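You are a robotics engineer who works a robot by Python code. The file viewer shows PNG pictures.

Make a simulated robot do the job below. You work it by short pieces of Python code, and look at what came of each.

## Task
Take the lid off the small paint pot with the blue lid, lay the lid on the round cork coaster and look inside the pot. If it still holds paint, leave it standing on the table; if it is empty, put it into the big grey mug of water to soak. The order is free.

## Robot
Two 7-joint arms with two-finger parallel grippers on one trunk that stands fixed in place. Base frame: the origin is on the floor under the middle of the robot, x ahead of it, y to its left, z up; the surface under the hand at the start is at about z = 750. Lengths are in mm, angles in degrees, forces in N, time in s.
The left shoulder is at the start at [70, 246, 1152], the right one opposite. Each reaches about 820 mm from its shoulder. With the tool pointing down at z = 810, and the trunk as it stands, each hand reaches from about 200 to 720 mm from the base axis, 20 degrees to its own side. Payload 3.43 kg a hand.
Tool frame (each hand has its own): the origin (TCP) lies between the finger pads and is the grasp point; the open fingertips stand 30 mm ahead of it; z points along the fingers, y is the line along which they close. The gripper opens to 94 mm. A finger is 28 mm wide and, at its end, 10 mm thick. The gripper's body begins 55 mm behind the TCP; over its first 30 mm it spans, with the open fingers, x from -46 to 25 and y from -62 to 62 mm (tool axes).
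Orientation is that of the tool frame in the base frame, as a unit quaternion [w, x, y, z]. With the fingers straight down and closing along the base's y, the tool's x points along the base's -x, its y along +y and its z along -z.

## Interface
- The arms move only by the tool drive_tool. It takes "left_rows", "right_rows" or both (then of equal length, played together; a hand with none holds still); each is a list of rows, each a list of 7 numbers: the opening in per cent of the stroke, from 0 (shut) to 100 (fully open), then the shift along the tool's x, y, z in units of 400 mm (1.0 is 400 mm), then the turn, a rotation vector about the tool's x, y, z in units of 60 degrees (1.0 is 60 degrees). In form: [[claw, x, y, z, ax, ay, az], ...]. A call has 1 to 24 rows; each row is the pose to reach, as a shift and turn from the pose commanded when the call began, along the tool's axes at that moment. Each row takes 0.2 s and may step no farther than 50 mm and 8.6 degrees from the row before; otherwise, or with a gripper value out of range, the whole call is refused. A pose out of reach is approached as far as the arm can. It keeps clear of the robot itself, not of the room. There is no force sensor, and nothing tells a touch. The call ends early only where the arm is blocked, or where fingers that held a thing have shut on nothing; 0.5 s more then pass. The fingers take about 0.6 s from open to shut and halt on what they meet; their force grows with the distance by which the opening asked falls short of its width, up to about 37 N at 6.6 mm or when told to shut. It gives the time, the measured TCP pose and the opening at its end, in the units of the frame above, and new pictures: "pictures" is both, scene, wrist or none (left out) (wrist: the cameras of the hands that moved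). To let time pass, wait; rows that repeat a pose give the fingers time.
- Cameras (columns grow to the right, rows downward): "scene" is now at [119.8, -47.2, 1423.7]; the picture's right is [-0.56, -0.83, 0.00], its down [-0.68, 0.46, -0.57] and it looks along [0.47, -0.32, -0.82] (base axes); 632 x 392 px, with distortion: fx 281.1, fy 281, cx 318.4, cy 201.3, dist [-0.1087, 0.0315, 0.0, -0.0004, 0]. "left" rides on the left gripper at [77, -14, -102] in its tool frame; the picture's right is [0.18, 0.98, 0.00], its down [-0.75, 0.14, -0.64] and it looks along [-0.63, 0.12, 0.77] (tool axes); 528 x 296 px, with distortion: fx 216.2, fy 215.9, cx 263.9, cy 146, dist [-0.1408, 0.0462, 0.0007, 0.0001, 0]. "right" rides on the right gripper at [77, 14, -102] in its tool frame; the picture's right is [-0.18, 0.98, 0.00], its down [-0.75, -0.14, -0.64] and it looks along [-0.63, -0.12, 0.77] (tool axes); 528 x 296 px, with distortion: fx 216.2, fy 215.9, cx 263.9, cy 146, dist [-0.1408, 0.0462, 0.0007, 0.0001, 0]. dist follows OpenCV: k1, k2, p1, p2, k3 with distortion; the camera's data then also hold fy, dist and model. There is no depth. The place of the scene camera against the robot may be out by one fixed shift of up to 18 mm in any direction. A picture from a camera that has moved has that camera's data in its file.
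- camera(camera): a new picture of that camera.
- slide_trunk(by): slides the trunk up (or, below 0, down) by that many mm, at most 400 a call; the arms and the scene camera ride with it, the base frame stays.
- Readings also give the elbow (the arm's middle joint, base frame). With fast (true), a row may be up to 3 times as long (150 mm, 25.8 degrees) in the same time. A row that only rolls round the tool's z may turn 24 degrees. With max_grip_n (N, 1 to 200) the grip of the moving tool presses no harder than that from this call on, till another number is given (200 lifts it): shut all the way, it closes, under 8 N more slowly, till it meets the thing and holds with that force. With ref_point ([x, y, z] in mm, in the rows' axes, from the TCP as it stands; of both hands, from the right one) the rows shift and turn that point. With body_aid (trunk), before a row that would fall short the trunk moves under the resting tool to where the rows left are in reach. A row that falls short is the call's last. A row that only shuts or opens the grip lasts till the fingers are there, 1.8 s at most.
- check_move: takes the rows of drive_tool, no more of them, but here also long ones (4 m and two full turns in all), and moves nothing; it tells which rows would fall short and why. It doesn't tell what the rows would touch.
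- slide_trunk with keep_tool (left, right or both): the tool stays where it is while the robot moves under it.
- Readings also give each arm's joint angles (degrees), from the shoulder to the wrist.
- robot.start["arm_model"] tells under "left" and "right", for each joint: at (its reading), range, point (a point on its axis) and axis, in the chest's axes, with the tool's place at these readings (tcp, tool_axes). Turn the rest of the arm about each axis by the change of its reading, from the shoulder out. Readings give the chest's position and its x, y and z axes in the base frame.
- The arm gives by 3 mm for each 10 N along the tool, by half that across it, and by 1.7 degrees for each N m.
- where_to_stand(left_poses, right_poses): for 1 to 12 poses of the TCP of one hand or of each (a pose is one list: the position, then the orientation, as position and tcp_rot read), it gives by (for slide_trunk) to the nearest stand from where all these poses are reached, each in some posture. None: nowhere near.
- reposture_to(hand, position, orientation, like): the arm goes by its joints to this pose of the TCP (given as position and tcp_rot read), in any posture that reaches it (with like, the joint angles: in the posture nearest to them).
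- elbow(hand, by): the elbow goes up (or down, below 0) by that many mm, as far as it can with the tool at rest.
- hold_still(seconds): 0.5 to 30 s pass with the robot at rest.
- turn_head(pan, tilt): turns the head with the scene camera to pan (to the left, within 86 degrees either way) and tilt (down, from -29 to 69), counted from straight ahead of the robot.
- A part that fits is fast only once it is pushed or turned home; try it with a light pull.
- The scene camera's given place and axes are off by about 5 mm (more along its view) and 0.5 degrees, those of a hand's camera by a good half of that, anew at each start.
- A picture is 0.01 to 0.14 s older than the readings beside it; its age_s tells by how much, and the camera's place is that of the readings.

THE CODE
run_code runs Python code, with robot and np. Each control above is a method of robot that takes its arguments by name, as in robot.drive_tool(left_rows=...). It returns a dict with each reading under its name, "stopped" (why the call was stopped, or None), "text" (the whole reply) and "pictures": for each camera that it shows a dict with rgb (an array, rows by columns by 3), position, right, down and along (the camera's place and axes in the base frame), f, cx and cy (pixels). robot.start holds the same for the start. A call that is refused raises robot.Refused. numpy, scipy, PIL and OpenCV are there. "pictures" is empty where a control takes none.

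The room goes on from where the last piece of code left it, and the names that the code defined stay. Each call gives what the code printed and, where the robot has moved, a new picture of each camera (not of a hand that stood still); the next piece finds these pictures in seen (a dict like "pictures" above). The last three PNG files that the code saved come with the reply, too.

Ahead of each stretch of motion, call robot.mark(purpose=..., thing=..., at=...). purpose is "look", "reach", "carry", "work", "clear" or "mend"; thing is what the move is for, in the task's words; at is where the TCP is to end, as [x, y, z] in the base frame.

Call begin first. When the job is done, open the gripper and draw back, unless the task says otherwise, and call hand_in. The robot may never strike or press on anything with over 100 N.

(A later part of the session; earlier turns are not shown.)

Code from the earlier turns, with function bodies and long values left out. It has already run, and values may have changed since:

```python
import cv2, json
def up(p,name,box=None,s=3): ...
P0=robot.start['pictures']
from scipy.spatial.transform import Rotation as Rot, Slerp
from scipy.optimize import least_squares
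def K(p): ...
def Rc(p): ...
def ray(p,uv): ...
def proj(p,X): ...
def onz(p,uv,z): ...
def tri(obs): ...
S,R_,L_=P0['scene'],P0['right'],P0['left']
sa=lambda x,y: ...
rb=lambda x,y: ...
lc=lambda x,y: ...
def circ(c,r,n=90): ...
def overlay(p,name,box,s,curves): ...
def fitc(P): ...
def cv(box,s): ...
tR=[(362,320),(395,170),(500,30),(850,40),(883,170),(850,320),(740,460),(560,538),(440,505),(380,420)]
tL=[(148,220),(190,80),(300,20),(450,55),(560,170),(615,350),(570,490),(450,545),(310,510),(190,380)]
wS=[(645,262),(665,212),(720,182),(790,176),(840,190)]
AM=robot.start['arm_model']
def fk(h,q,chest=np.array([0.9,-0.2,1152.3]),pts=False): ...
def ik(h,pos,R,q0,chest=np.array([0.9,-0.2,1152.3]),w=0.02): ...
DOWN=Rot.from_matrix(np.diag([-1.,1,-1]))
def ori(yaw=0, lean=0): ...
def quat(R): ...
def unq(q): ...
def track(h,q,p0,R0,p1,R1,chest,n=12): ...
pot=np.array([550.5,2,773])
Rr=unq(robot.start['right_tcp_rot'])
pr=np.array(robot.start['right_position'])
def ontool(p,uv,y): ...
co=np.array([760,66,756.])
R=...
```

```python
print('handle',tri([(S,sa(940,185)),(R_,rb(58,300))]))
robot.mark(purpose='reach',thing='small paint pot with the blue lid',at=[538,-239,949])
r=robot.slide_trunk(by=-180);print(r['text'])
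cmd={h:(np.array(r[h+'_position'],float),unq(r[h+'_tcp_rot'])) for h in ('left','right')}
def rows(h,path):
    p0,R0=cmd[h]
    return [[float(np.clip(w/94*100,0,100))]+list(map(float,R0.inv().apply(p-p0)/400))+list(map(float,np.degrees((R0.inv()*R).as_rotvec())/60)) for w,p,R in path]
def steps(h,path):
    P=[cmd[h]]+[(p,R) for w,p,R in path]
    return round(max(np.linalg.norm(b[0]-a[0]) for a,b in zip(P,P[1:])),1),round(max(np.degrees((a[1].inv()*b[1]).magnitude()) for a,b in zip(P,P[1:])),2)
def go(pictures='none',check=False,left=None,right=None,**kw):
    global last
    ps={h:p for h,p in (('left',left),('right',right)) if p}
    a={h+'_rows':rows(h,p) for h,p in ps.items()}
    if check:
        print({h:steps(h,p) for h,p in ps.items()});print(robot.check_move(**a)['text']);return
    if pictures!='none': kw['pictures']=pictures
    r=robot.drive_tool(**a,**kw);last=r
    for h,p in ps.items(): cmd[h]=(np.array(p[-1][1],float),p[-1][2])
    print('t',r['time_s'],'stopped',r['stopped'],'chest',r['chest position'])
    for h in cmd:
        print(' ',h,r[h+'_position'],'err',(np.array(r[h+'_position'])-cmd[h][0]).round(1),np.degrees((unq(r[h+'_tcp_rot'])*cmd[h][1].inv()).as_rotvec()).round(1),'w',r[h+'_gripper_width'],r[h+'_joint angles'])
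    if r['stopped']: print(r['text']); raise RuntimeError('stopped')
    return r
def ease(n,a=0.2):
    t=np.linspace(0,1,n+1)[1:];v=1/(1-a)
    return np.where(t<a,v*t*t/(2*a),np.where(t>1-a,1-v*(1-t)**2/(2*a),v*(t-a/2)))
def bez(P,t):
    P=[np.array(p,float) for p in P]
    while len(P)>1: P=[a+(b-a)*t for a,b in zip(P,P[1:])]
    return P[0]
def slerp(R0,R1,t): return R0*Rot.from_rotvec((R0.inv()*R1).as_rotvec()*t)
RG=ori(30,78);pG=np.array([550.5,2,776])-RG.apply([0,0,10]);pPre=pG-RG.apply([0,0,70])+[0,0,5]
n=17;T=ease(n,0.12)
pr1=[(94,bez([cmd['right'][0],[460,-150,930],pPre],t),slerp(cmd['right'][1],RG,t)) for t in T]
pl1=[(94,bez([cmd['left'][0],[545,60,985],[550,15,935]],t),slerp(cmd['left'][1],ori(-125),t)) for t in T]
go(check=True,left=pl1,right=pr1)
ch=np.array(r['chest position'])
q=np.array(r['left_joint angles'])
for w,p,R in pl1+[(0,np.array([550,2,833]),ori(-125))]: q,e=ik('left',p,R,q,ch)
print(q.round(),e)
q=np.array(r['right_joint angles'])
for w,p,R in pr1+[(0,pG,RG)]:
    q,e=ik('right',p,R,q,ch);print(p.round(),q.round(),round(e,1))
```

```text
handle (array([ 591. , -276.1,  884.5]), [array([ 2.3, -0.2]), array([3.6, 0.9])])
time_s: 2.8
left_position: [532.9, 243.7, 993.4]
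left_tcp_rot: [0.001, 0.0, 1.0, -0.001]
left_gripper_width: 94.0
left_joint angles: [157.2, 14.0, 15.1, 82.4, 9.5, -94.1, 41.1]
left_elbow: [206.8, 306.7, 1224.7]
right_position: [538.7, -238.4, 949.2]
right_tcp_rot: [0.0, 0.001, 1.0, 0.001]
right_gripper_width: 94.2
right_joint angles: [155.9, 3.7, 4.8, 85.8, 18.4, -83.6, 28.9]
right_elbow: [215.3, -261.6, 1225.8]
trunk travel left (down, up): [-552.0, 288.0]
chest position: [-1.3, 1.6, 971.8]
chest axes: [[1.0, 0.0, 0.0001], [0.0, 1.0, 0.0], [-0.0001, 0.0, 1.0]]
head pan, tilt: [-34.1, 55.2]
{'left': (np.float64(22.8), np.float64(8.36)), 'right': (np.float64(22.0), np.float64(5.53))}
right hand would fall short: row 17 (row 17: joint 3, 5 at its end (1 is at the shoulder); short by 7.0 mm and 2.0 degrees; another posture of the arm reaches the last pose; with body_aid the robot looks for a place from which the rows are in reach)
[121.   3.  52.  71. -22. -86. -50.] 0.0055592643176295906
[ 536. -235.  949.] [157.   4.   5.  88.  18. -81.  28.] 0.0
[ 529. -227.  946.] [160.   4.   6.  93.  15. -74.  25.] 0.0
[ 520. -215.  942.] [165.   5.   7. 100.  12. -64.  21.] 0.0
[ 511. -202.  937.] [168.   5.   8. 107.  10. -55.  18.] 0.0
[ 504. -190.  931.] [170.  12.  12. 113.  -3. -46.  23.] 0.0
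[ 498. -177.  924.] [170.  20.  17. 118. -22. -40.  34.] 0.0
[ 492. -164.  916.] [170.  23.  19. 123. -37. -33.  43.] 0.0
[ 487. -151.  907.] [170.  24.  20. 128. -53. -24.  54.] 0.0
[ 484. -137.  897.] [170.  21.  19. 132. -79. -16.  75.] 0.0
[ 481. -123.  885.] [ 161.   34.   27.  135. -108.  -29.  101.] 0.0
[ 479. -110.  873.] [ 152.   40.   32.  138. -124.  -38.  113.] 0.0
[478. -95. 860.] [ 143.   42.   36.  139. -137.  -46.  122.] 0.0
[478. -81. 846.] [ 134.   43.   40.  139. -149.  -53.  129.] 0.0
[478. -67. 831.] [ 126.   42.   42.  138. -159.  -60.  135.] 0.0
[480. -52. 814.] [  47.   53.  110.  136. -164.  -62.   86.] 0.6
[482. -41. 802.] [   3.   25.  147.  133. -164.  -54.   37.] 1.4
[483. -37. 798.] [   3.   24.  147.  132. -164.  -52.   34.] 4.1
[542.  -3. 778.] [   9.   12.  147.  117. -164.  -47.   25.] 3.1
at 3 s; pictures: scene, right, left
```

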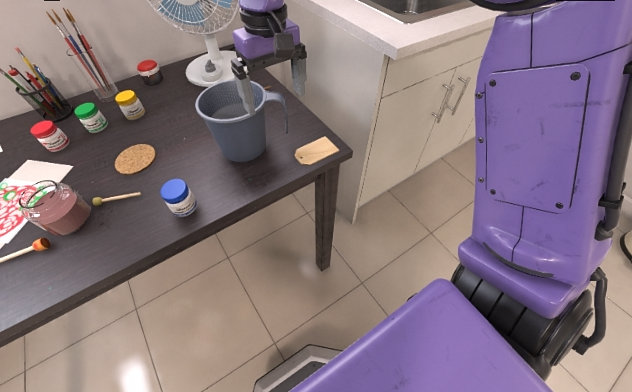

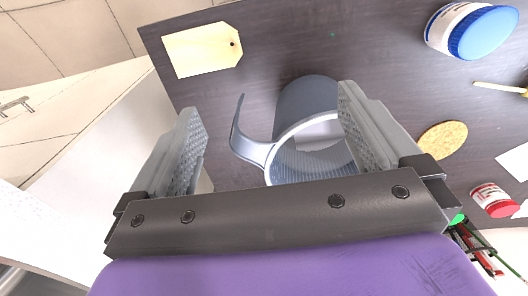

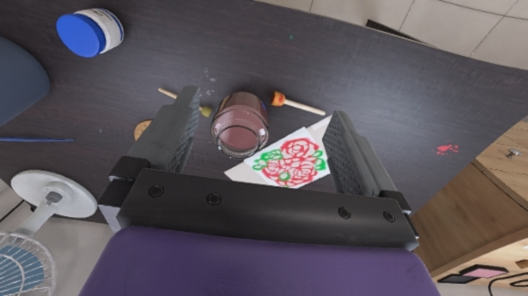

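```python
P1=dict(seen)
up(P1['right'],'a.png',(415,0,528,70),9)
up(P1['left'],'b.png',(45,0,135,70),9)
q0=np.array(r['right_joint angles'])
for yaw in (20,30,40):
    RG=ori(yaw,78);pG=np.array([550.5,2,776])-RG.apply([0,0,10]);pPre=pG-RG.apply([0,0,75])+[0,0,25]
    q1,e=ik('right',pPre,RG,np.array([130,5,10,118,-30,70,-27.]),ch);q2,e2=ik('right',pG,RG,q1,ch)
    print(yaw,pPre.round(),q1.round(),e,q2.round(),e2,fk('right',q2,ch,True)[2][3].round())
    if yaw==30:
      for t in np.linspace(0,1,11):
        p,R=fk('right',q0+(q1-q0)*t,ch)
        print('  ',p.round(),[(p+R.apply(v)).round() for v in ([14,57,30],[14,-57,30],[90,14,-102])])
```

```text
20 [472. -26. 819.] [141.  -7.  30. 134. -14.  86. -41.] 0.008621077151335267 [128. -10.  27. 116. -15.  79. -40.] 0.0028032226154992893 [ 307. -183. 1126.]
30 [478. -40. 819.] [140.  -1.  23. 135. -32.  81. -36.] 0.00481302416065509 [128.  -5.  23. 117. -29.  74. -34.] 0.0028633395210426803 [ 312. -207. 1127.]
   [ 538. -237.  950.] [array([ 524., -180.,  920.]), array([ 524., -294.,  920.]), array([ 448., -223., 1052.])]
   [ 554. -214.  912.] [array([ 541., -156.,  882.]), array([ 547., -270.,  879.]), array([ 452., -207., 1003.])]
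   [ 567. -191.  879.] [array([ 555., -134.,  849.]), array([ 567., -247.,  844.]), array([ 455., -194.,  956.])]
   [ 576. -169.  851.] [array([ 563., -112.,  821.]), array([ 584., -223.,  815.]), array([ 454., -181.,  912.])]
   [ 579. -146.  829.] [array([567., -88., 799.]), array([ 596., -198.,  794.]), array([ 451., -168.,  873.])]
   [ 576. -122.  813.] [array([564., -65., 783.]), array([ 602., -172.,  779.]), array([ 446., -154.,  838.])]
   [567. -99. 804.] [array([555., -41., 773.]), array([ 601., -146.,  772.]), array([ 437., -140.,  809.])]
   [552. -77. 800.] [array([541., -19., 771.]), array([ 593., -121.,  772.]), array([ 425., -126.,  785.])]
   [531. -59. 802.] [array([522.,   1., 775.]), array([577., -99., 777.]), array([ 410., -111.,  768.])]
   [506. -46. 809.] [array([498.,  15., 785.]), array([556., -83., 787.]), array([391., -98., 757.])]
   [478. -40. 819.] [array([473.,  23., 799.]), array([530., -76., 799.]), array([369., -87., 752.])]
40 [487. -51. 819.] [139.   6.  16. 133. -50.  74. -30.] 0.004399845463273873 [127.  -0.  20. 115. -45.  69. -28.] 0.0028439743638691895 [ 316. -233. 1124.]
at 3 s; pictures: a.png, b.png
```

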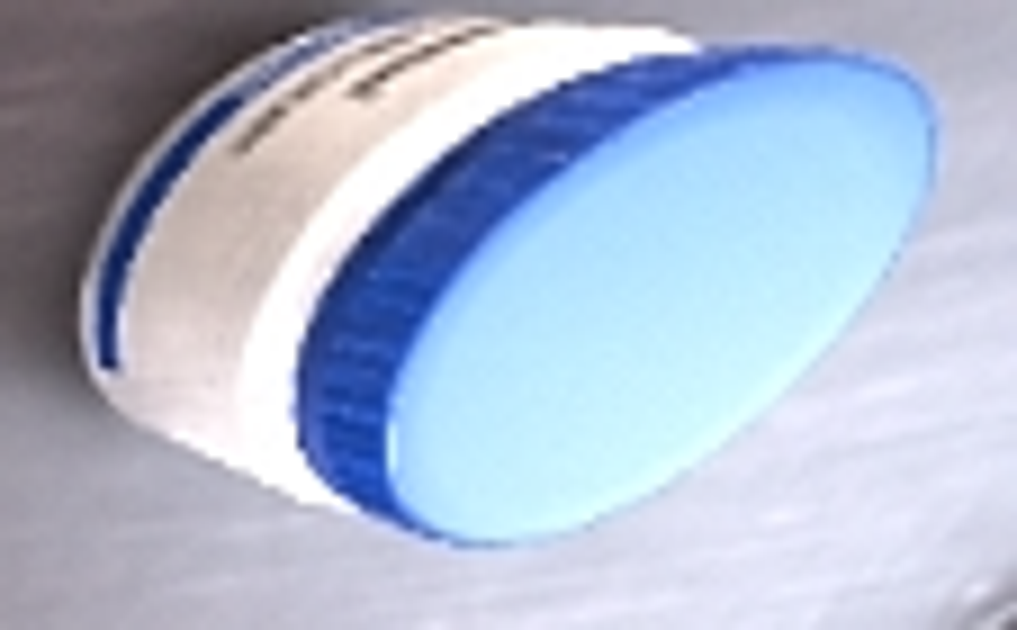

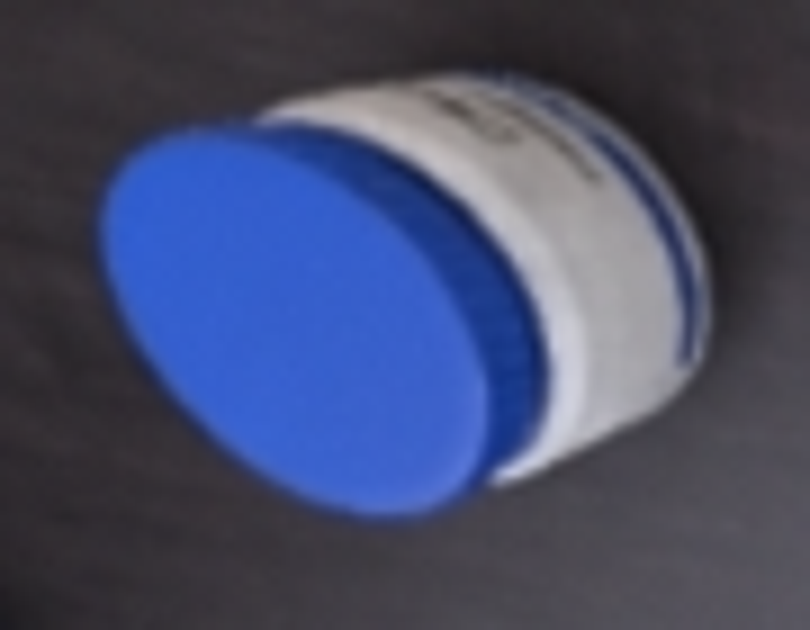

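```python
RG=ori(30,78);pG=np.array([550.5,2,776])-RG.apply([0,0,10]);pPre=pG-RG.apply([0,0,70])+[0,0,5]
for j5 in (100,150,-160):
    print(ik('right',pG,RG,np.array([128,-5,23,117,j5,-74,-j5*.9]),ch))
def mk(yaw,lean,side,n=17,ctrl=[460,-150,930]):
    RG=ori(yaw,lean);pG=np.array([550.5,2,776])-RG.apply([0,0,10]);pPre=pG-RG.apply([0,0,70])+[0,0,5]
    return [(94,bez([cmd['right'][0],ctrl,pPre],t),slerp(cmd['right'][1],RG,t)*Rot.from_euler('x',side*4*t*(1-t),degrees=True)) for t in ease(n,.12)],(94,pG,RG)
for yaw in (15,30):
  for side in (-20,-12,-6,0,6,12,20):
    p,g=mk(yaw,78,side)
    q=q0
    for w,pp,R in p+[g]: q,e=ik('right',pp,R,q,ch)
    print(yaw,side,steps('right',p),q.round(),robot.check_move(right_rows=rows('right',p+[g]))['text'][:150])
```

```text
(array([ 123.61155849,    8.77971216,   23.16013517,  113.93086252,
        164.        ,  -63.45166216, -172.        ]), np.float64(38.399986942643686))
(array([ 123.6114361 ,    8.77978339,   23.16017268,  113.93084078,
        164.        ,  -63.45183071, -172.        ]), np.float64(38.39998694125843))
(array([ 122.91595541,    4.16468642,   30.76721041,  117.24271496,
       -164.        ,  -73.92786663,  172.        ]), np.float64(11.345824681705073))
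15 -20 (np.float64(23.5), np.float64(7.23)) [134. -22.  24. 116.  -2.  77. -30.] every row is in reach
15 -12 (np.float64(23.5), np.float64(6.17)) [ 108.   15.   46.  116. -152.  -87.  157.] every row is in reach
15 -6 (np.float64(23.5), np.float64(5.6)) [ 114.    9.   41.  116. -149.  -87.  163.] every row is in reach
15 0 (np.float64(23.5), np.float64(5.29)) [ 118.    4.   38.  116. -147.  -86.  169.] every row is in reach
15 6 (np.float64(23.5), np.float64(5.6)) [ 118.    4.   38.  116. -147.  -86.  169.] every row is in reach
15 12 (np.float64(23.5), np.float64(6.17)) [ 118.    4.   38.  116. -147.  -86.  169.] every row is in reach
15 20 (np.float64(23.5), np.float64(7.23)) [ 118.    4.   38.  116. -147.  -86.  169.] every row is in reach
30 -20 (np.float64(22.0), np.float64(7.78)) [119.  12.  33. 117. -32.  70. -52.] every row is in reach
30 -12 (np.float64(22.0), np.float64(6.65)) [129.  -7.  22. 117. -29.  75. -33.] every row is in reach
30 -6 (np.float64(22.0), np.float64(5.97)) [132. -17.  18. 117. -27.  76. -23.] right hand would fall short: row 17, 18 (row 17: joint 3, 5 at its end (1 is at the shoulder); short by 6.0 mm and 1.0 degrees; another posture of the
30 0 (np.float64(22.0), np.float64(5.53)) [   9.   12.  147.  117. -164.  -47.   25.] right hand would fall short: row 17, 18 (row 17: joint 3, 5 at its end (1 is at the shoulder); short by 7.0 mm and 2.0 degrees; another posture of the
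30 6 (np.float64(22.0), np.float64(5.97)) [ 123.    4.   31.  117. -164.  -74.  172.] right hand would fall short: row 16, 17, 18 (row 16: joint 5, 7 at its end (1 is at the shoulder); short by 16.0 mm and 5.0 degrees; another posture o
30 12 (np.float64(22.0), np.float64(6.65)) [ 123.    4.   31.  117. -164.  -74.  172.] right hand would fall short: row 16, 17, 18 (row 16: joint 5, 7 at its end (1 is at the shoulder); short by 8.0 mm and 3.0 degrees; another posture of
30 20 (np.float64(22.0), np.float64(7.78)) [ 123.    4.   31.  117. -164.  -74.  172.] right hand would fall short: row 16, 17, 18 (row 16: joint 5, 7 at its end (1 is at the shoulder); short by 4.0 mm and 2.0 degrees; another posture of
at 3 s; pictures: scene
```

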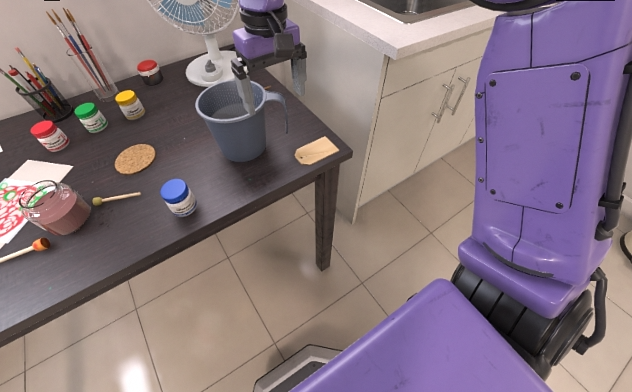

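```python
a=cv((415,0),9);b=cv((45,0),9)
tR1=[(388,450),(420,330),(520,200),(660,100),(810,48),(900,65),(940,140),(900,260),(780,400),(620,510),(490,546),(415,520)]
tL1=[(100,235),(130,155),(210,125),(330,168),(440,280),(488,400),(460,490),(380,520),(260,475),(150,360)]
for z in (812,815,818): print(z,fitc([onz(P1['right'],a(*q),z) for q in tR1]),fitc([onz(P1['left'],b(*q),z) for q in tL1]))
for p,n_,box,pts,f in ((P1['right'],'a.png',(415,0,528,70),tR1,a),(P1['left'],'b.png',(45,0,135,70),tL1,b)):
    v,_=fitc([onz(p,f(*q),815) for q in pts])
    overlay(p,n_,box,9,[circ([v[0],v[1],815],v[2]),circ([v[0],v[1],801],v[2]),circ([v[0],v[1],791],27.5),circ([v[0],v[1],752],27.5)])
pr1,g=mk(30,78,-16)
q=q0
for w,p,R in pr1+[g]:
    q,e=ik('right',p,R,q,ch)
    pts=[(p+R.apply(v)).round() for v in ([14,57,30],[14,-57,30],[-14,-57,30],[25,-62,-55],[90,14,-90])]
    print(*pts,'mug',round(min(np.hypot(x[0]-646,x[1]+182) for x in pts+[p+R.apply([-14,57,30])])-75),q.round())
go(check=True,left=pl1,right=pr1)
```

```text
812 (array([548.1,   4.7,  25.5]), np.float64(0.4)) (array([550.8,   3.1,  25.4]), np.float64(0.6))
815 (array([547.1,   1.8,  25.2]), np.float64(0.4)) (array([549.8,   5.5,  25.2]), np.float64(0.6))
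818 (array([546. ,  -1.1,  24.9]), np.float64(0.4)) (array([548.8,   7.9,  24.9]), np.float64(0.6))
[ 522. -178.  920.] [ 523. -292.  917.] [ 551. -292.  917.] [ 510. -299. 1001.] [ 444. -224. 1037.] mug 21 [157.   5.   5.  88.  18. -81.  27.]
[ 515. -168.  920.] [ 519. -281.  910.] [ 547. -280.  912.] [ 501. -294.  993.] [ 431. -224. 1029.] mug 29 [160.   7.   6.  93.  17. -74.  23.]
[ 506. -154.  920.] [ 515. -266.  901.] [ 543. -264.  906.] [ 491. -287.  981.] [ 415. -222. 1016.] mug 41 [164.  11.   7. 100.  15. -64.  18.]
[ 497. -141.  918.] [ 513. -250.  892.] [ 540. -248.  900.] [ 483. -278.  968.] [ 402. -219. 1001.] mug 50 [167.  14.   8. 106.  13. -55.  12.]
[ 489. -128.  915.] [ 511. -235.  884.] [ 538. -232.  893.] [ 476. -268.  954.] [ 390. -214.  984.] mug 44 [169.  18.   9. 112.  10. -46.   7.]
[ 481. -115.  910.] [ 511. -219.  875.] [ 536. -216.  887.] [ 471. -258.  941.] [ 381. -209.  965.] mug 40 [170.  23.  11. 117.   6. -37.   3.]
[ 474. -102.  902.] [ 511. -204.  867.] [ 535. -200.  881.] [ 468. -246.  927.] [ 373. -202.  946.] mug 37 [170.  27.  12. 122.   0. -29.  -1.]
[469. -89. 894.] [ 512. -188.  858.] [ 534. -184.  875.] [ 465. -234.  914.] [ 368. -193.  925.] mug 37 [169.  30.  13. 126.  -4. -19.  -5.]
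[464. -76. 883.] [ 514. -173.  850.] [ 534. -168.  868.] [ 464. -221.  900.] [ 365. -184.  903.] mug 38 [167.  31.  14. 130.  -8. -10. -10.]
[461. -62. 871.] [ 516. -157.  841.] [ 534. -153.  861.] [ 462. -208.  885.] [ 363. -173.  880.] mug 41 [165.  32.  15. 133. -13.   1. -15.]
[460. -48. 858.] [ 518. -143.  832.] [ 535. -138.  854.] [ 462. -194.  871.] [ 362. -160.  857.] mug 44 [161.  32.  17. 135. -18.  12. -20.]
[460. -34. 844.] [ 521. -128.  822.] [ 536. -124.  846.] [ 462. -180.  855.] [ 364. -147.  833.] mug 49 [156.  30.  19. 137. -22.  25. -24.]
[462. -20. 828.] [ 524. -114.  812.] [ 536. -110.  837.] [ 462. -166.  839.] [ 366. -132.  808.] mug 56 [150.  26.  21. 138. -26.  38. -30.]
[465.  -5. 812.] [ 527. -100.  802.] [537. -96. 827.] [ 462. -151.  822.] [ 371. -115.  782.] mug 64 [144.  22.  23. 137. -30.  52. -36.]
[470.  10. 795.] [531. -86. 790.] [538. -83. 817.] [ 462. -136.  804.] [376. -97. 755.] mug 72 [137.  16.  25. 136. -33.  67. -42.]
[475.  22. 782.] [533. -76. 781.] [539. -73. 808.] [ 462. -124.  790.] [381. -83. 735.] mug 78 [132.  11.  26. 133. -35.  78. -47.]
[477.  25. 778.] [534. -73. 778.] [539. -70. 805.] [ 463. -120.  785.] [383. -78. 728.] mug 80 [130.   9.  26. 132. -35.  81. -48.]
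[536.  60. 758.] [593. -39. 758.] [598. -36. 786.] [522. -86. 765.] [443. -44. 709.] mug 78 [123.   5.  29. 117. -31.  72. -45.]
{'left': (np.float64(22.8), np.float64(8.36)), 'right': (np.float64(22.0), np.float64(7.19))}
every row is in reach
at 3 s; pictures: scene, a.png, b.png
```

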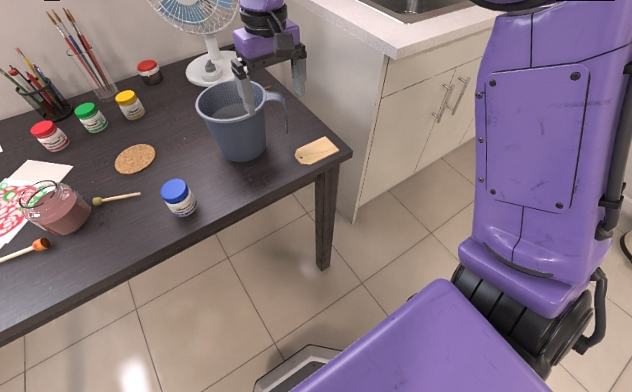

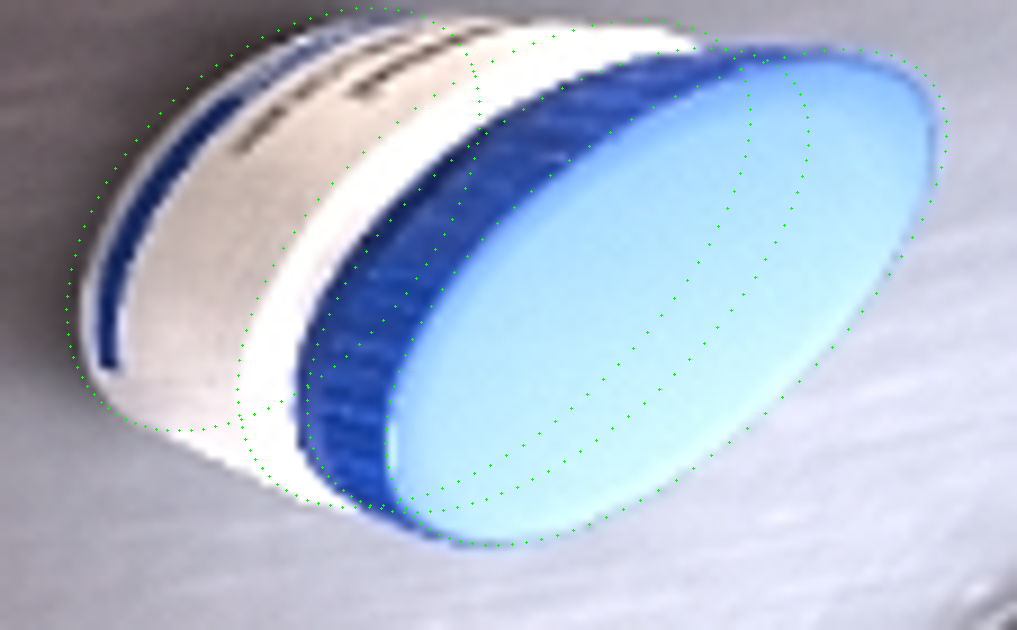

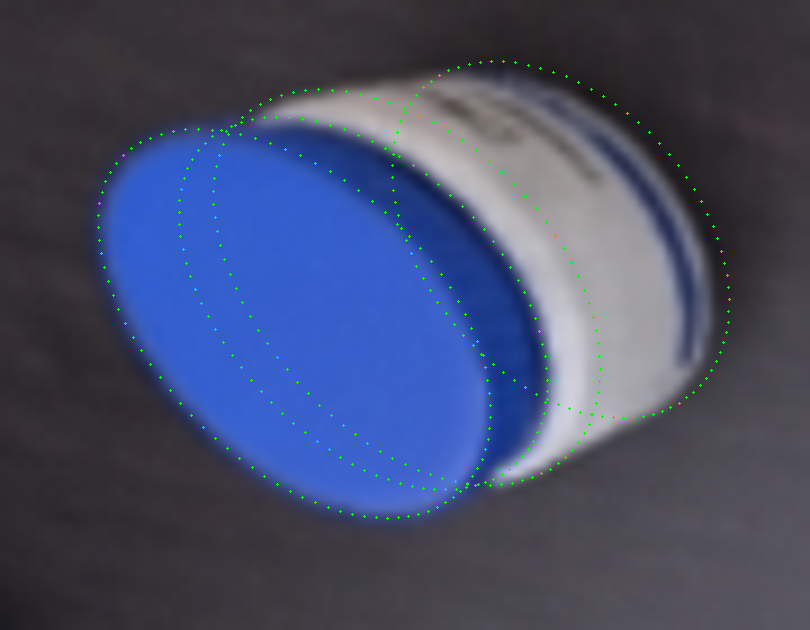

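```python
RG=ori(30,78);pG=np.array([549.5,3.5,774])-RG.apply([0,0,10])
robot.mark(purpose='reach',thing='small paint pot with the blue lid',at=[float(x) for x in pG.round()])
r=go(left=pl1,right=pr1)
print(r['left_elbow'],r['right_elbow'])
```

```text
t 6.6 stopped None chest [0.1, 0.6, 970.4]
  left [550.9, 15.1, 933.0] err [ 0.9  0.1 -2. ] [ 0.2 -0.   0.2] w 94.0 [129.6, 4.4, 54.7, 66.8, -10.8, -99.9, -48.0]
  right [480.6, -40.3, 798.0] err [-2.1 -3.2  0.4] [-0.2 -0.   0.3] w 94.2 [132.2, 5.9, 24.7, 133.0, -35.2, 82.6, -45.1]
[304.9, 243.6, 1141.5] [303.6, -260.1, 1145.0]
at 7 s; pictures: scene, right, left
```

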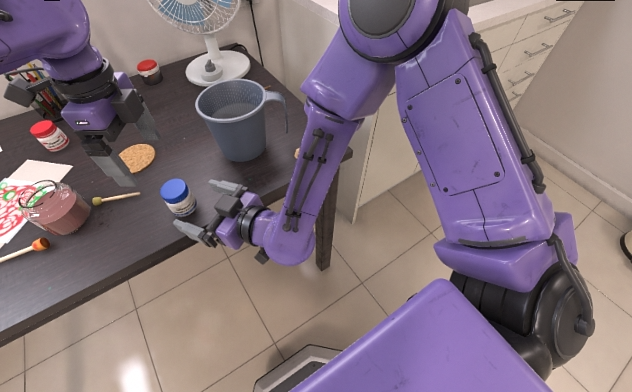

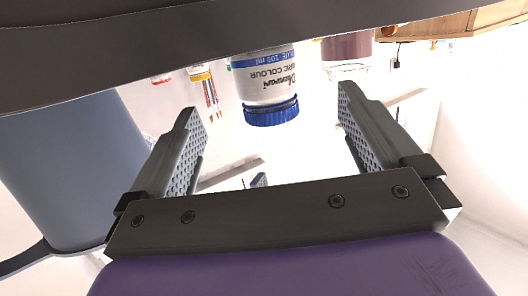

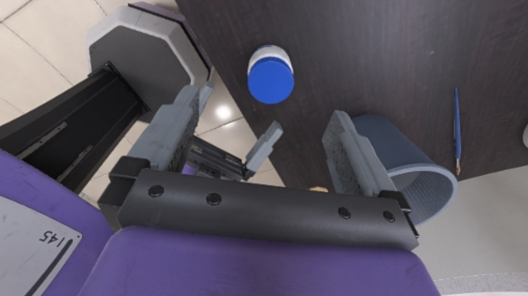

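```python
P2=dict(seen);r2=r
pr=np.array(r['right_position']);Rr=unq(r['right_tcp_rot'])
def box(p,R,x,y,z):
    out=[]
    for t in np.linspace(0,1,14):
        for i in (0,1):
            for j in (0,1):
                out+=[[x[0]+(x[1]-x[0])*t,y[i],z[j]],[x[i],y[0]+(y[1]-y[0])*t,z[j]],[x[i],y[j],z[0]+(z[1]-z[0])*t]]
    return p+R.apply(out)
overlay(P2['scene'],'a.png',(50,50,330,280),4,[box(pr+[3,4,0],Rr,(-46,25),(-62,62),(-55,-85))])
c0=[549.5,3.5]
cs=[circ(c0+[813],25.5),circ(c0+[798.5],25.5),circ(c0+[789],27.5),circ(c0+[751],27.5)]
overlay(P2['right'],'b.png',(210,35,320,135),9,cs)
overlay(P2['left'],'c.png',(230,35,310,115),11,cs);
```

```text
at 7 s; pictures: a.png, b.png, c.png
```

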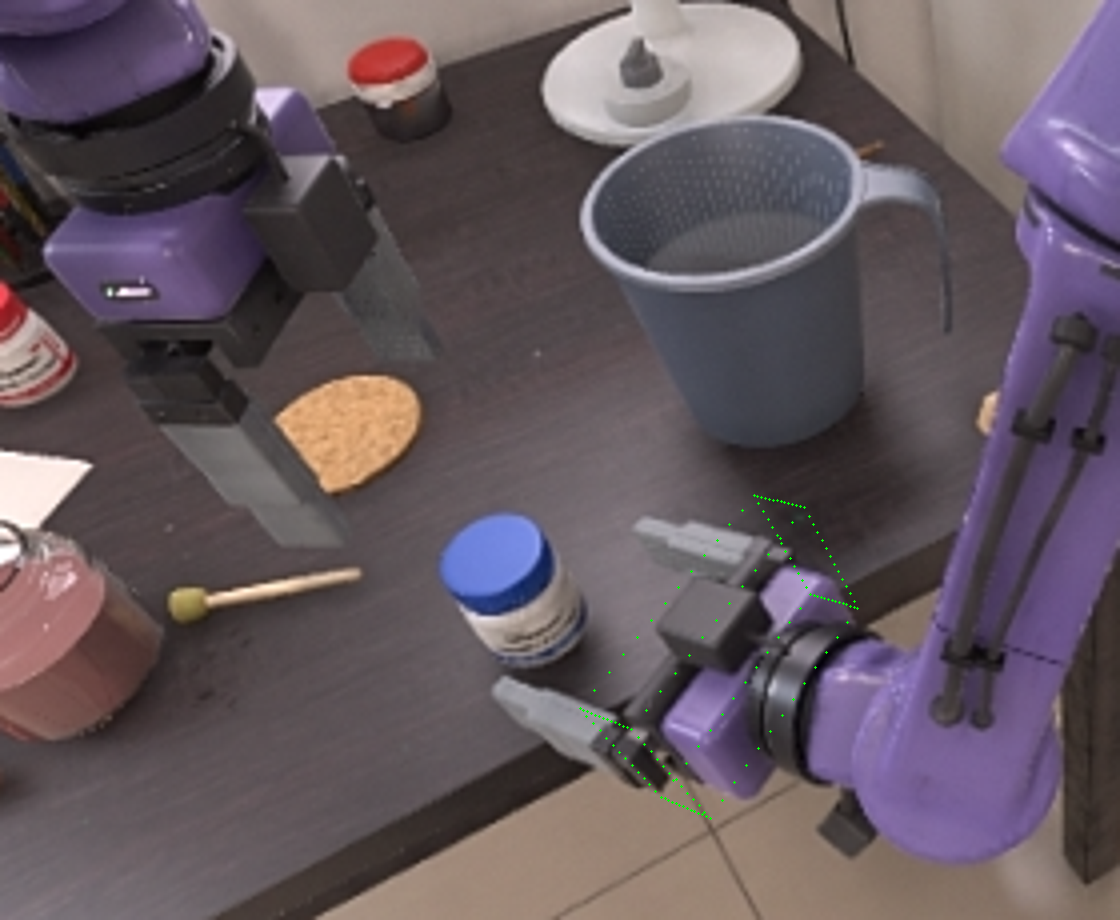

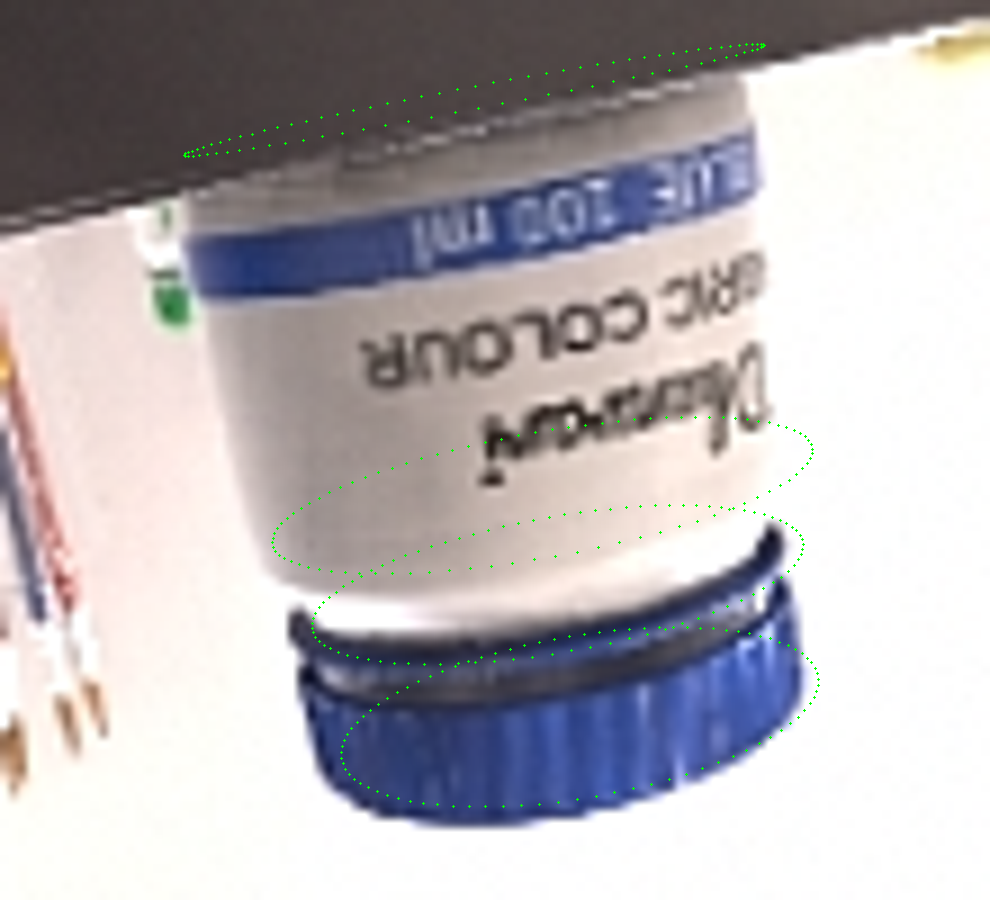

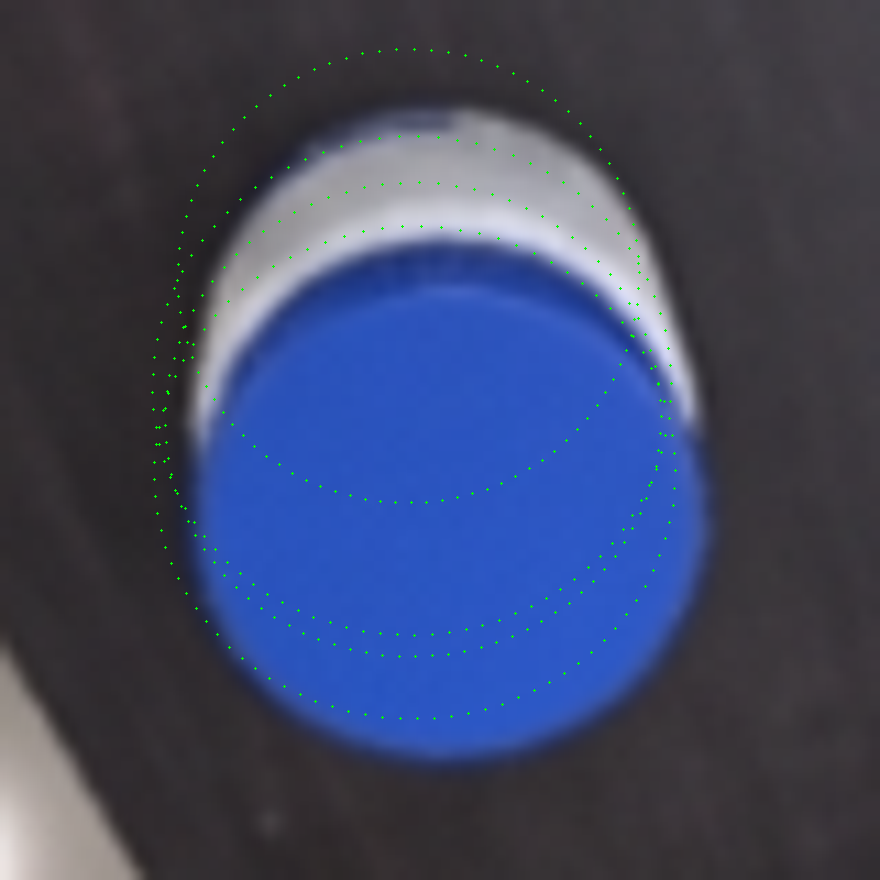

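```python
up(P2['left'],'a.png',(150,70,230,170),9)
up(P2['left'],'b.png',(300,95,380,195),9)
for nm,P,rr in (('0',P0,robot.start),('2',P2,r2)):
    for h in ('left','right'):
        R=unq(rr[h+'_tcp_rot']);print(nm,h,R.inv().apply(P[h]['position']-rr[h+'_position']).round(1),fk(h,rr[h+'_joint angles'],np.array([0,0,1152 if nm=='0' else 972.]))[0].round(1),rr[h+'_position'])
print(P1['left']['position'],P1['right']['position'],cmd)
```

```text
0 left [  77.2  -15.7 -103. ] [ 533.5  244.2 1174.1] [534.1, 244.3, 1172.0]
0 right [  77.1   14.9 -101.9] [ 539.  -238.2 1129.4] [538.2, -239.0, 1129.0]
2 left [  78.9  -14.6 -102.5] [550.1  16.3 935.4] [550.9, 15.1, 933.0]
2 right [  76.7   14.1 -100.7] [481.1 -39.4 798.7] [480.6, -40.3, 798.0]
[ 455.7  229.1 1094.6] [ 462.  -224.2 1051.3] {'left': (array([550.,  15., 935.]), Rotation.from_matrix(array([[ 5.73576436e-01,  8.19152044e-01,  9.61699072e-20],
                            [ 8.19152044e-01, -5.73576436e-01,  5.00628850e-20],
                            [ 9.61699072e-20,  5.00628850e-20, -1.00000000e+00]]))), 'right': (array([482.73194633, -37.12590403, 797.63293527]), Rotation.from_matrix(array([[-1.80056806e-01, -5.00000000e-01,  8.47100671e-01],
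                            [-1.03955845e-01,  8.66025404e-01,  4.89073800e-01],
                            [-9.78147601e-01,  1.38777878e-16, -2.07911691e-01]])))}
at 7 s; pictures: a.png, b.png
```

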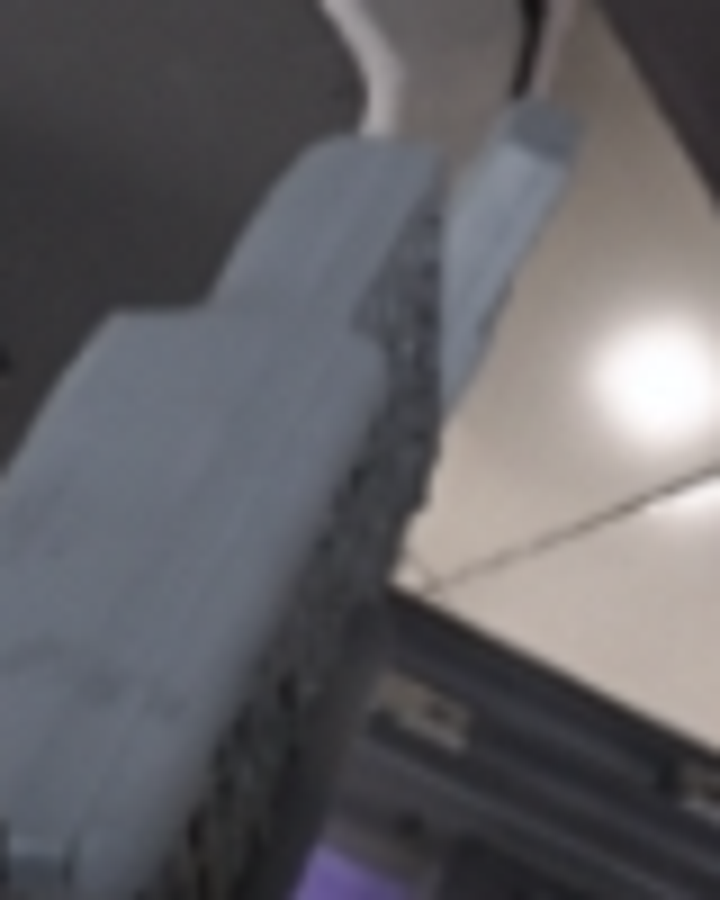

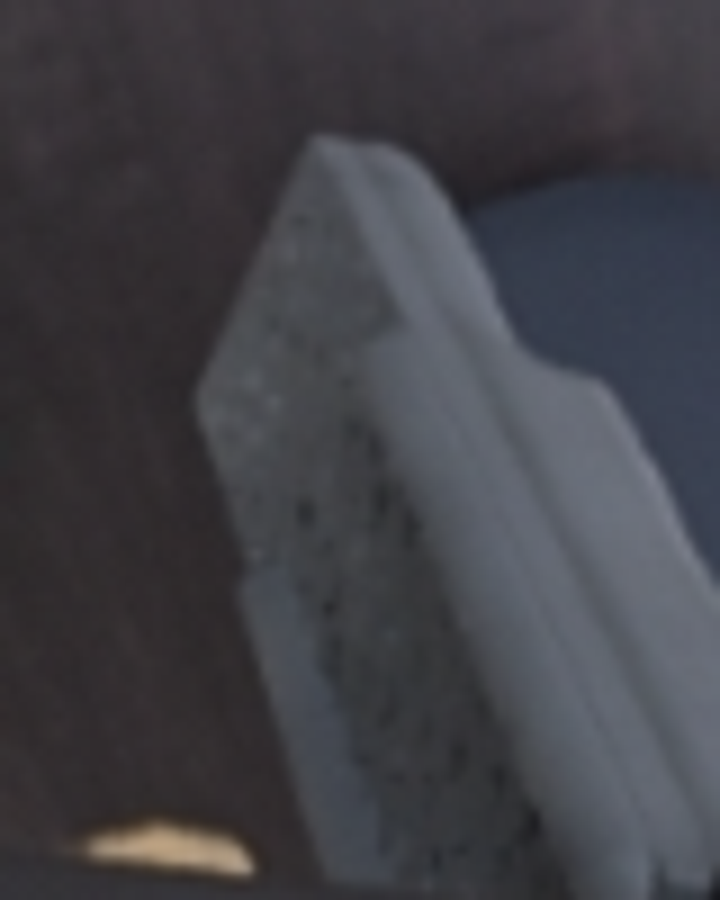

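```python
cL=cv((230,35),11);cR=cv((210,35),9)
tL2=[(197,520),(225,400),(320,315),(450,285),(570,315),(670,400),(710,520),(680,640),(580,735),(450,765),(320,735),(230,645)]
tR2=[(335,790),(400,820),(480,827),(580,812),(690,778),(770,728)]
lidobs=[('right',P0['right'],[cv((365,0),18)(*q) for q in tR]),('left',P0['left'],[cv((120,0),18)(*q) for q in tL]),
 ('right',P1['right'],[cv((415,0),9)(*q) for q in tR1]),('left',P1['left'],[cv((45,0),9)(*q) for q in tL1]),
 ('right',P2['right'],[cR(*q) for q in tR2]),('left',P2['left'],[cL(*q) for q in tL2])]
tips={'left':[((1,-1),cv((150,70),9)(440,152)),((-1,-1),cv((150,70),9)(442,425)),((1,1),cv((300,95),9)(318,135)),((-1,1),cv((300,95),9)(195,400))],
 'right':[((1,-1),cv((110,90),8)(686,135)),((-1,-1),cv((110,90),8)(790,378)),((1,1),cv((320,65),8)(148,130)),((-1,1),cv((320,65),8)(143,425))]}
def fix(p,v):
    q=dict(p);M=Rc(p);q['position']=p['position']+M@v[:3];M=M@Rot.from_rotvec(np.radians(v[3:6])).as_matrix()
    q['right'],q['down'],q['along']=M.T;return q
toolcam={}
for h,s in (('left',-1),('right',1)):
    q=dict(P0[h]);M=DOWN.inv().as_matrix()@Rc(q);q['right'],q['down'],q['along']=M.T;q['position']=np.array([77.2,14.4*s,-102.]);toolcam[h]=q
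def res(v):
    cal={'left':v[4:10],'right':v[10:16]};o=[]
    for i,(h,p,pts) in enumerate(lidobs):
        q=fix(p,cal[h]);e=v[17+3*i:20+3*i];q['position']=q['position']+e;o+=list(e/0.7)
        C=proj(q,circ(v[:3],v[3],200))
        for u in pts: o.append(cv2.pointPolygonTest(C.astype(np.float32),(float(u[0]),float(u[1])),True)/0.7)
    for h in tips:
        q=fix(toolcam[h],cal[h])
        for (sx,sy),u in tips[h]: o+=list((proj(q,[sx*v[16],sy*47,30])[0]-u)/1.2)
        o+=list(cal[h][:3]/3)+list(cal[h][3:]/0.3)
    return np.array(o)
def jac(f,v,d=0.02): return np.array([(f(v+d*e)-f(v-d*e))/(2*d) for e in np.eye(len(v))]).T
v0=np.r_[549.5,2,813,25.3,np.zeros(12),13,np.zeros(18)]
s=least_squares(res,v0,jac=lambda v:jac(res,v));print(s.x.round(1),s.cost)
cal={'left':s.x[4:10],'right':s.x[10:16]}
for h in tips: print([(proj(fix(toolcam[h],cal[h]),[sx*s.x[16],sy*47,30])[0]-u).round(1) for (sx,sy),u in tips[h]])
```

```text
[ 5.502e+02 -6.000e-01  8.119e+02  2.550e+01 -1.100e+00 -9.000e-01
 -7.000e-01  3.000e-01  0.000e+00 -2.000e-01 -2.600e+00 -7.000e-01
  5.100e+00  1.000e-01  0.000e+00  3.000e-01  1.320e+01  0.000e+00
 -2.000e-01 -1.000e-01 -6.000e-01  6.000e-01 -5.000e-01  1.000e-01
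  1.000e-01  5.000e-01  6.000e-01 -8.000e-01  8.000e-01 -0.000e+00
  4.000e-01 -6.000e-01 -1.000e-01 -1.000e-01 -1.000e-01] 20.431046038796797
[array([ 0.5, -0.9]), array([-0. ,  2.1]), array([-0.5, -0.6]), array([ 0.4, -1. ])]
[array([0.5, 0.1]), array([ 0.6, -0. ]), array([-1. ,  1.2]), array([-0.8, -0.9])]
at 7 s; pictures: none, as the robot has not moved
```

```python
np.set_printoptions(suppress=True)
pG=np.array([551,1,773.5])-RG.apply([0,0,10])
n=15;T=ease(n,0.11)
p0=cmd['right'][0];pl0=cmd['left'][0]
pr2=[(94,p0+(pG-p0)*t,RG) for t in T]
pl2=[(94-26*t,bez([pl0,[550,0,905],[550,0,862]],t),ori(-125-112*t)) for t in T]
go(check=True,left=pl2,right=pr2)
if 'every row' in robot.check_move(left_rows=rows('left',pl2),right_rows=rows('right',pr2))['text']:
    r=go(left=pl2,right=pr2)
```

```text
{'left': (np.float64(6.2), np.float64(8.39)), 'right': (np.float64(5.4), np.float64(0.0))}
every row is in reach
t 10.2 stopped None chest [0.6, -0.4, 972.4]
  left [549.6, -0.1, 860.5] err [-0.4 -0.1 -1.5] [ 0.2  0.1 -0.2] w 69.0 [107.0, 10.2, 78.8, 70.2, -37.2, -107.5, -144.8]
  right [542.5, -3.4, 773.9] err [-0.   0.5 -1.7] [-0.1 -0.1  0.2] w 94.2 [123.9, 1.9, 26.9, 116.8, -31.2, 73.6, -41.9]
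at 10 s; pictures: scene, right, left
```

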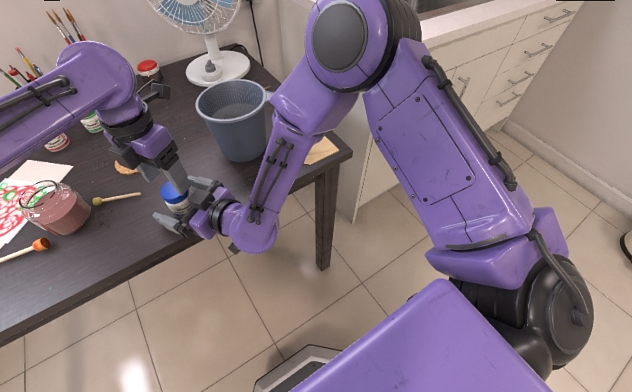

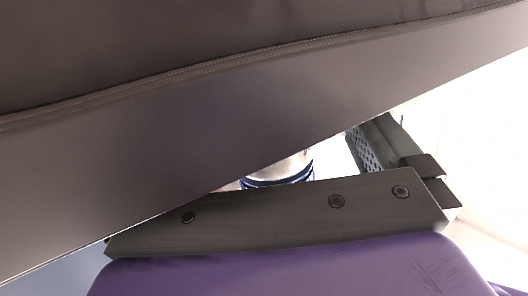

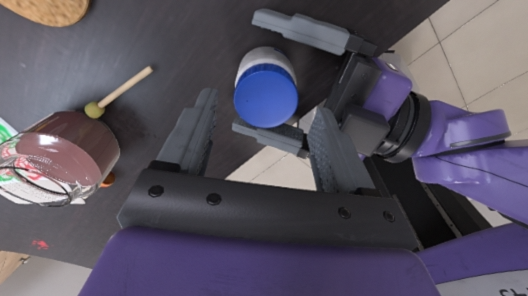

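```python
P3=dict(seen)
r=go(right=[(0,pG,RG)])
p=robot.camera(camera='left')['pictures']['left'];P4l=p
c0=[550.2,-0.3]
cs=[circ(c0+[812.3],25.5),circ(c0+[800],25.5)]
overlay(fix(p,cal['left']),'c.png',(200,20,340,160),7,cs);
overlay(fix(P3['left'],cal['left']),'b.png',(200,20,340,160),7,cs);
```

```text
t 11.3 stopped None chest [0.6, -0.4, 972.4]
  left [549.9, -0.2, 860.3] err [-0.1 -0.2 -1.7] [0.2 0.3 0. ] w 69.0 [107.0, 10.2, 78.8, 70.0, -37.2, -107.5, -144.8]
  right [542.7, -3.4, 773.9] err [ 0.2  0.5 -1.7] [-0.1 -0.1  0.2] w 54.2 [123.9, 1.9, 26.8, 116.8, -31.2, 73.6, -41.9]
at 11 s; pictures: scene, right, c.png, b.png
```

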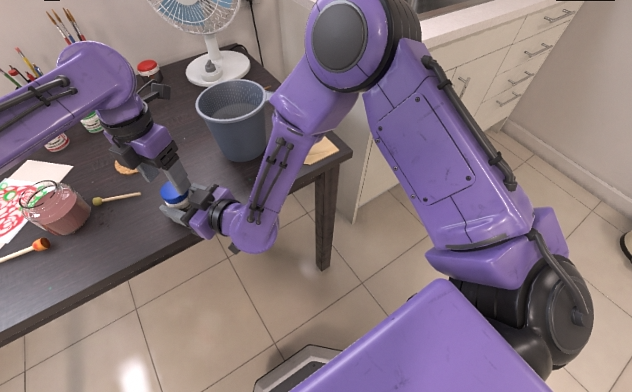

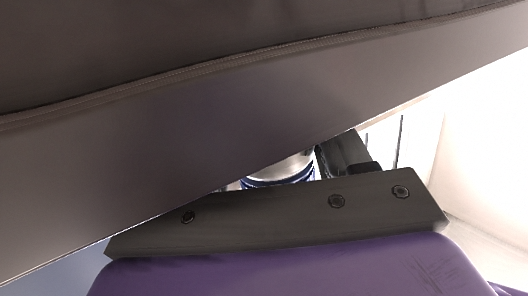

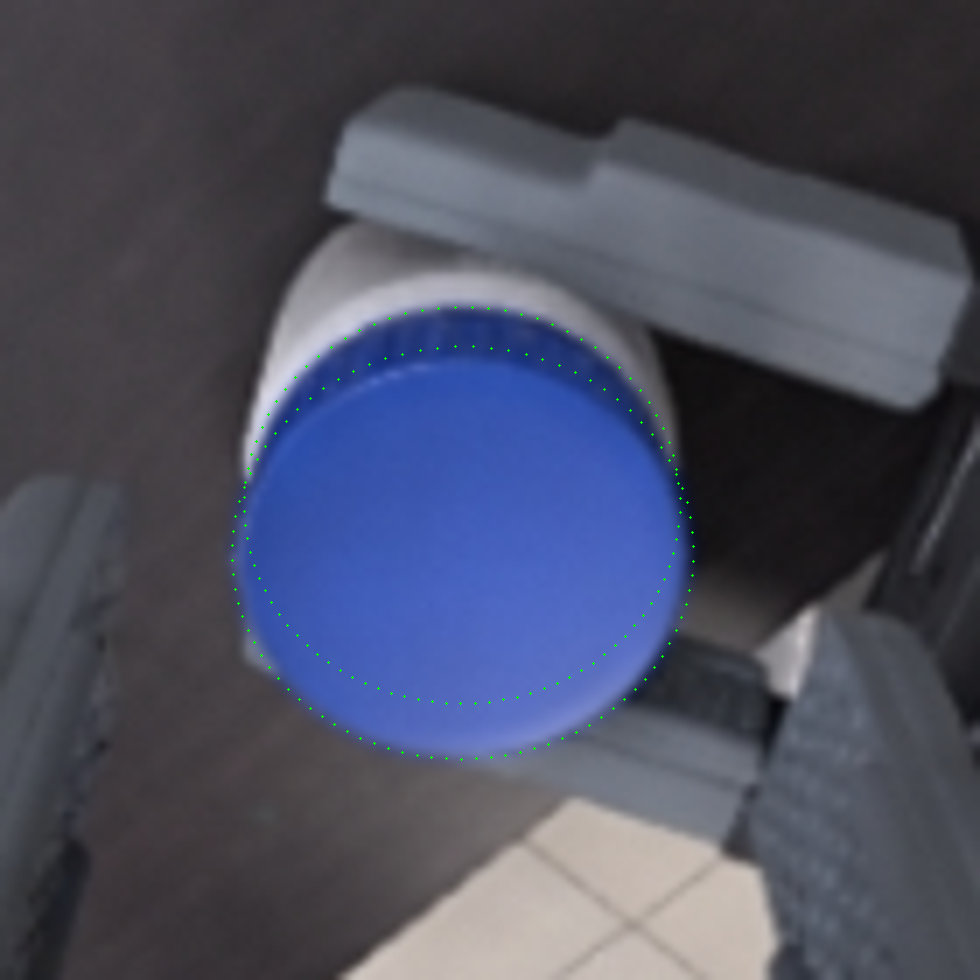

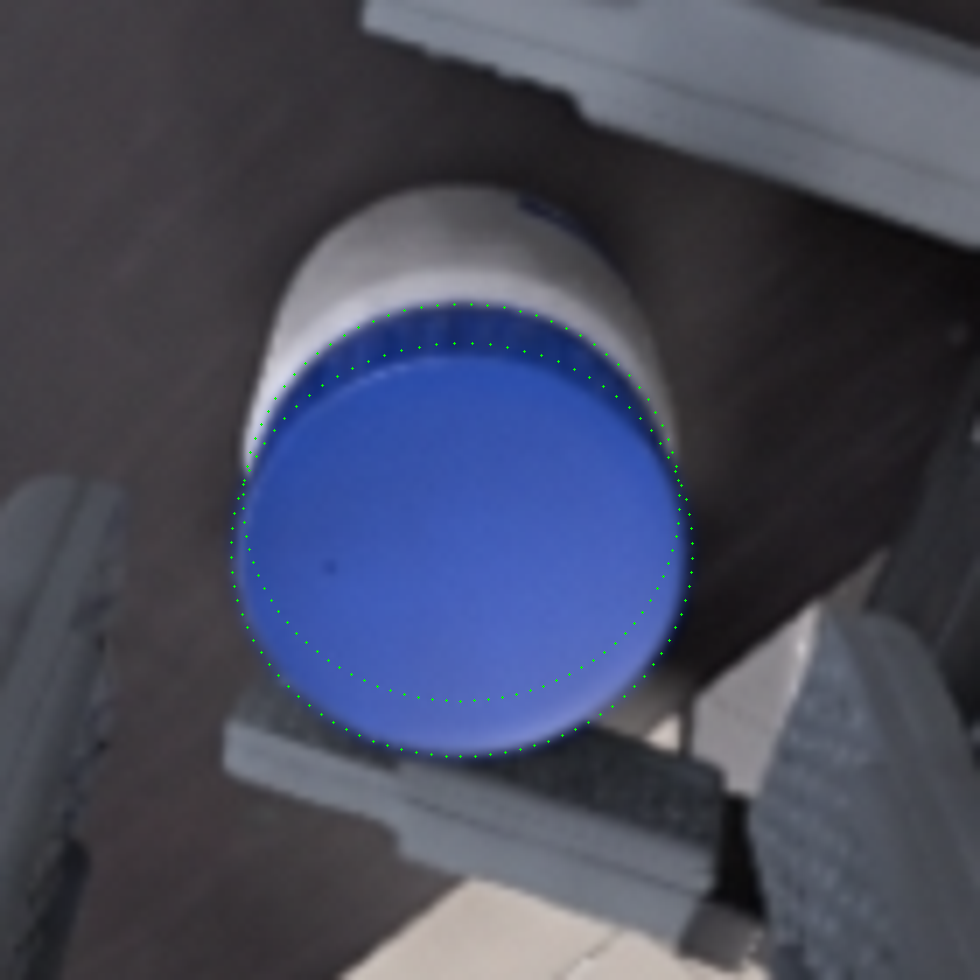

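```python
robot.mark(purpose='reach',thing='blue lid',at=[550,0,833])
pl0=cmd['left'][0];pLid=np.array([550.4,-0.2,834])
pl3=[(68,pl0+(pLid-pl0)*t,ori(-237-20*t)) for t in ease(5,.3)]
pl3.append((0,pLid,ori(-257)))
go(check=True,left=pl3)
r=go(left=pl3)
print(robot.check_move(left_rows=[[0,0,0,-i*0.2/400,0,0,-i*20/60] for i in range(1,17)])['text'])
```

```text
{'left': (np.float64(8.0), np.float64(5.71))}
every row is in reach
t 13.6 stopped None chest [-1.3, 0.9, 971.6]
  left [549.6, 1.2, 833.5] err [-0.8  1.4 -0.5] [ 0.2  0.1 -0.2] w 49.4 [101.5, 11.1, 82.5, 71.3, -43.1, -107.9, -163.4]
  right [542.6, -3.3, 773.9] err [ 0.1  0.6 -1.7] [-0.1 -0.2  0.2] w 53.7 [124.0, 1.9, 26.9, 116.8, -31.1, 73.6, -41.9]
every row is in reach
at 14 s; pictures: scene, left
```

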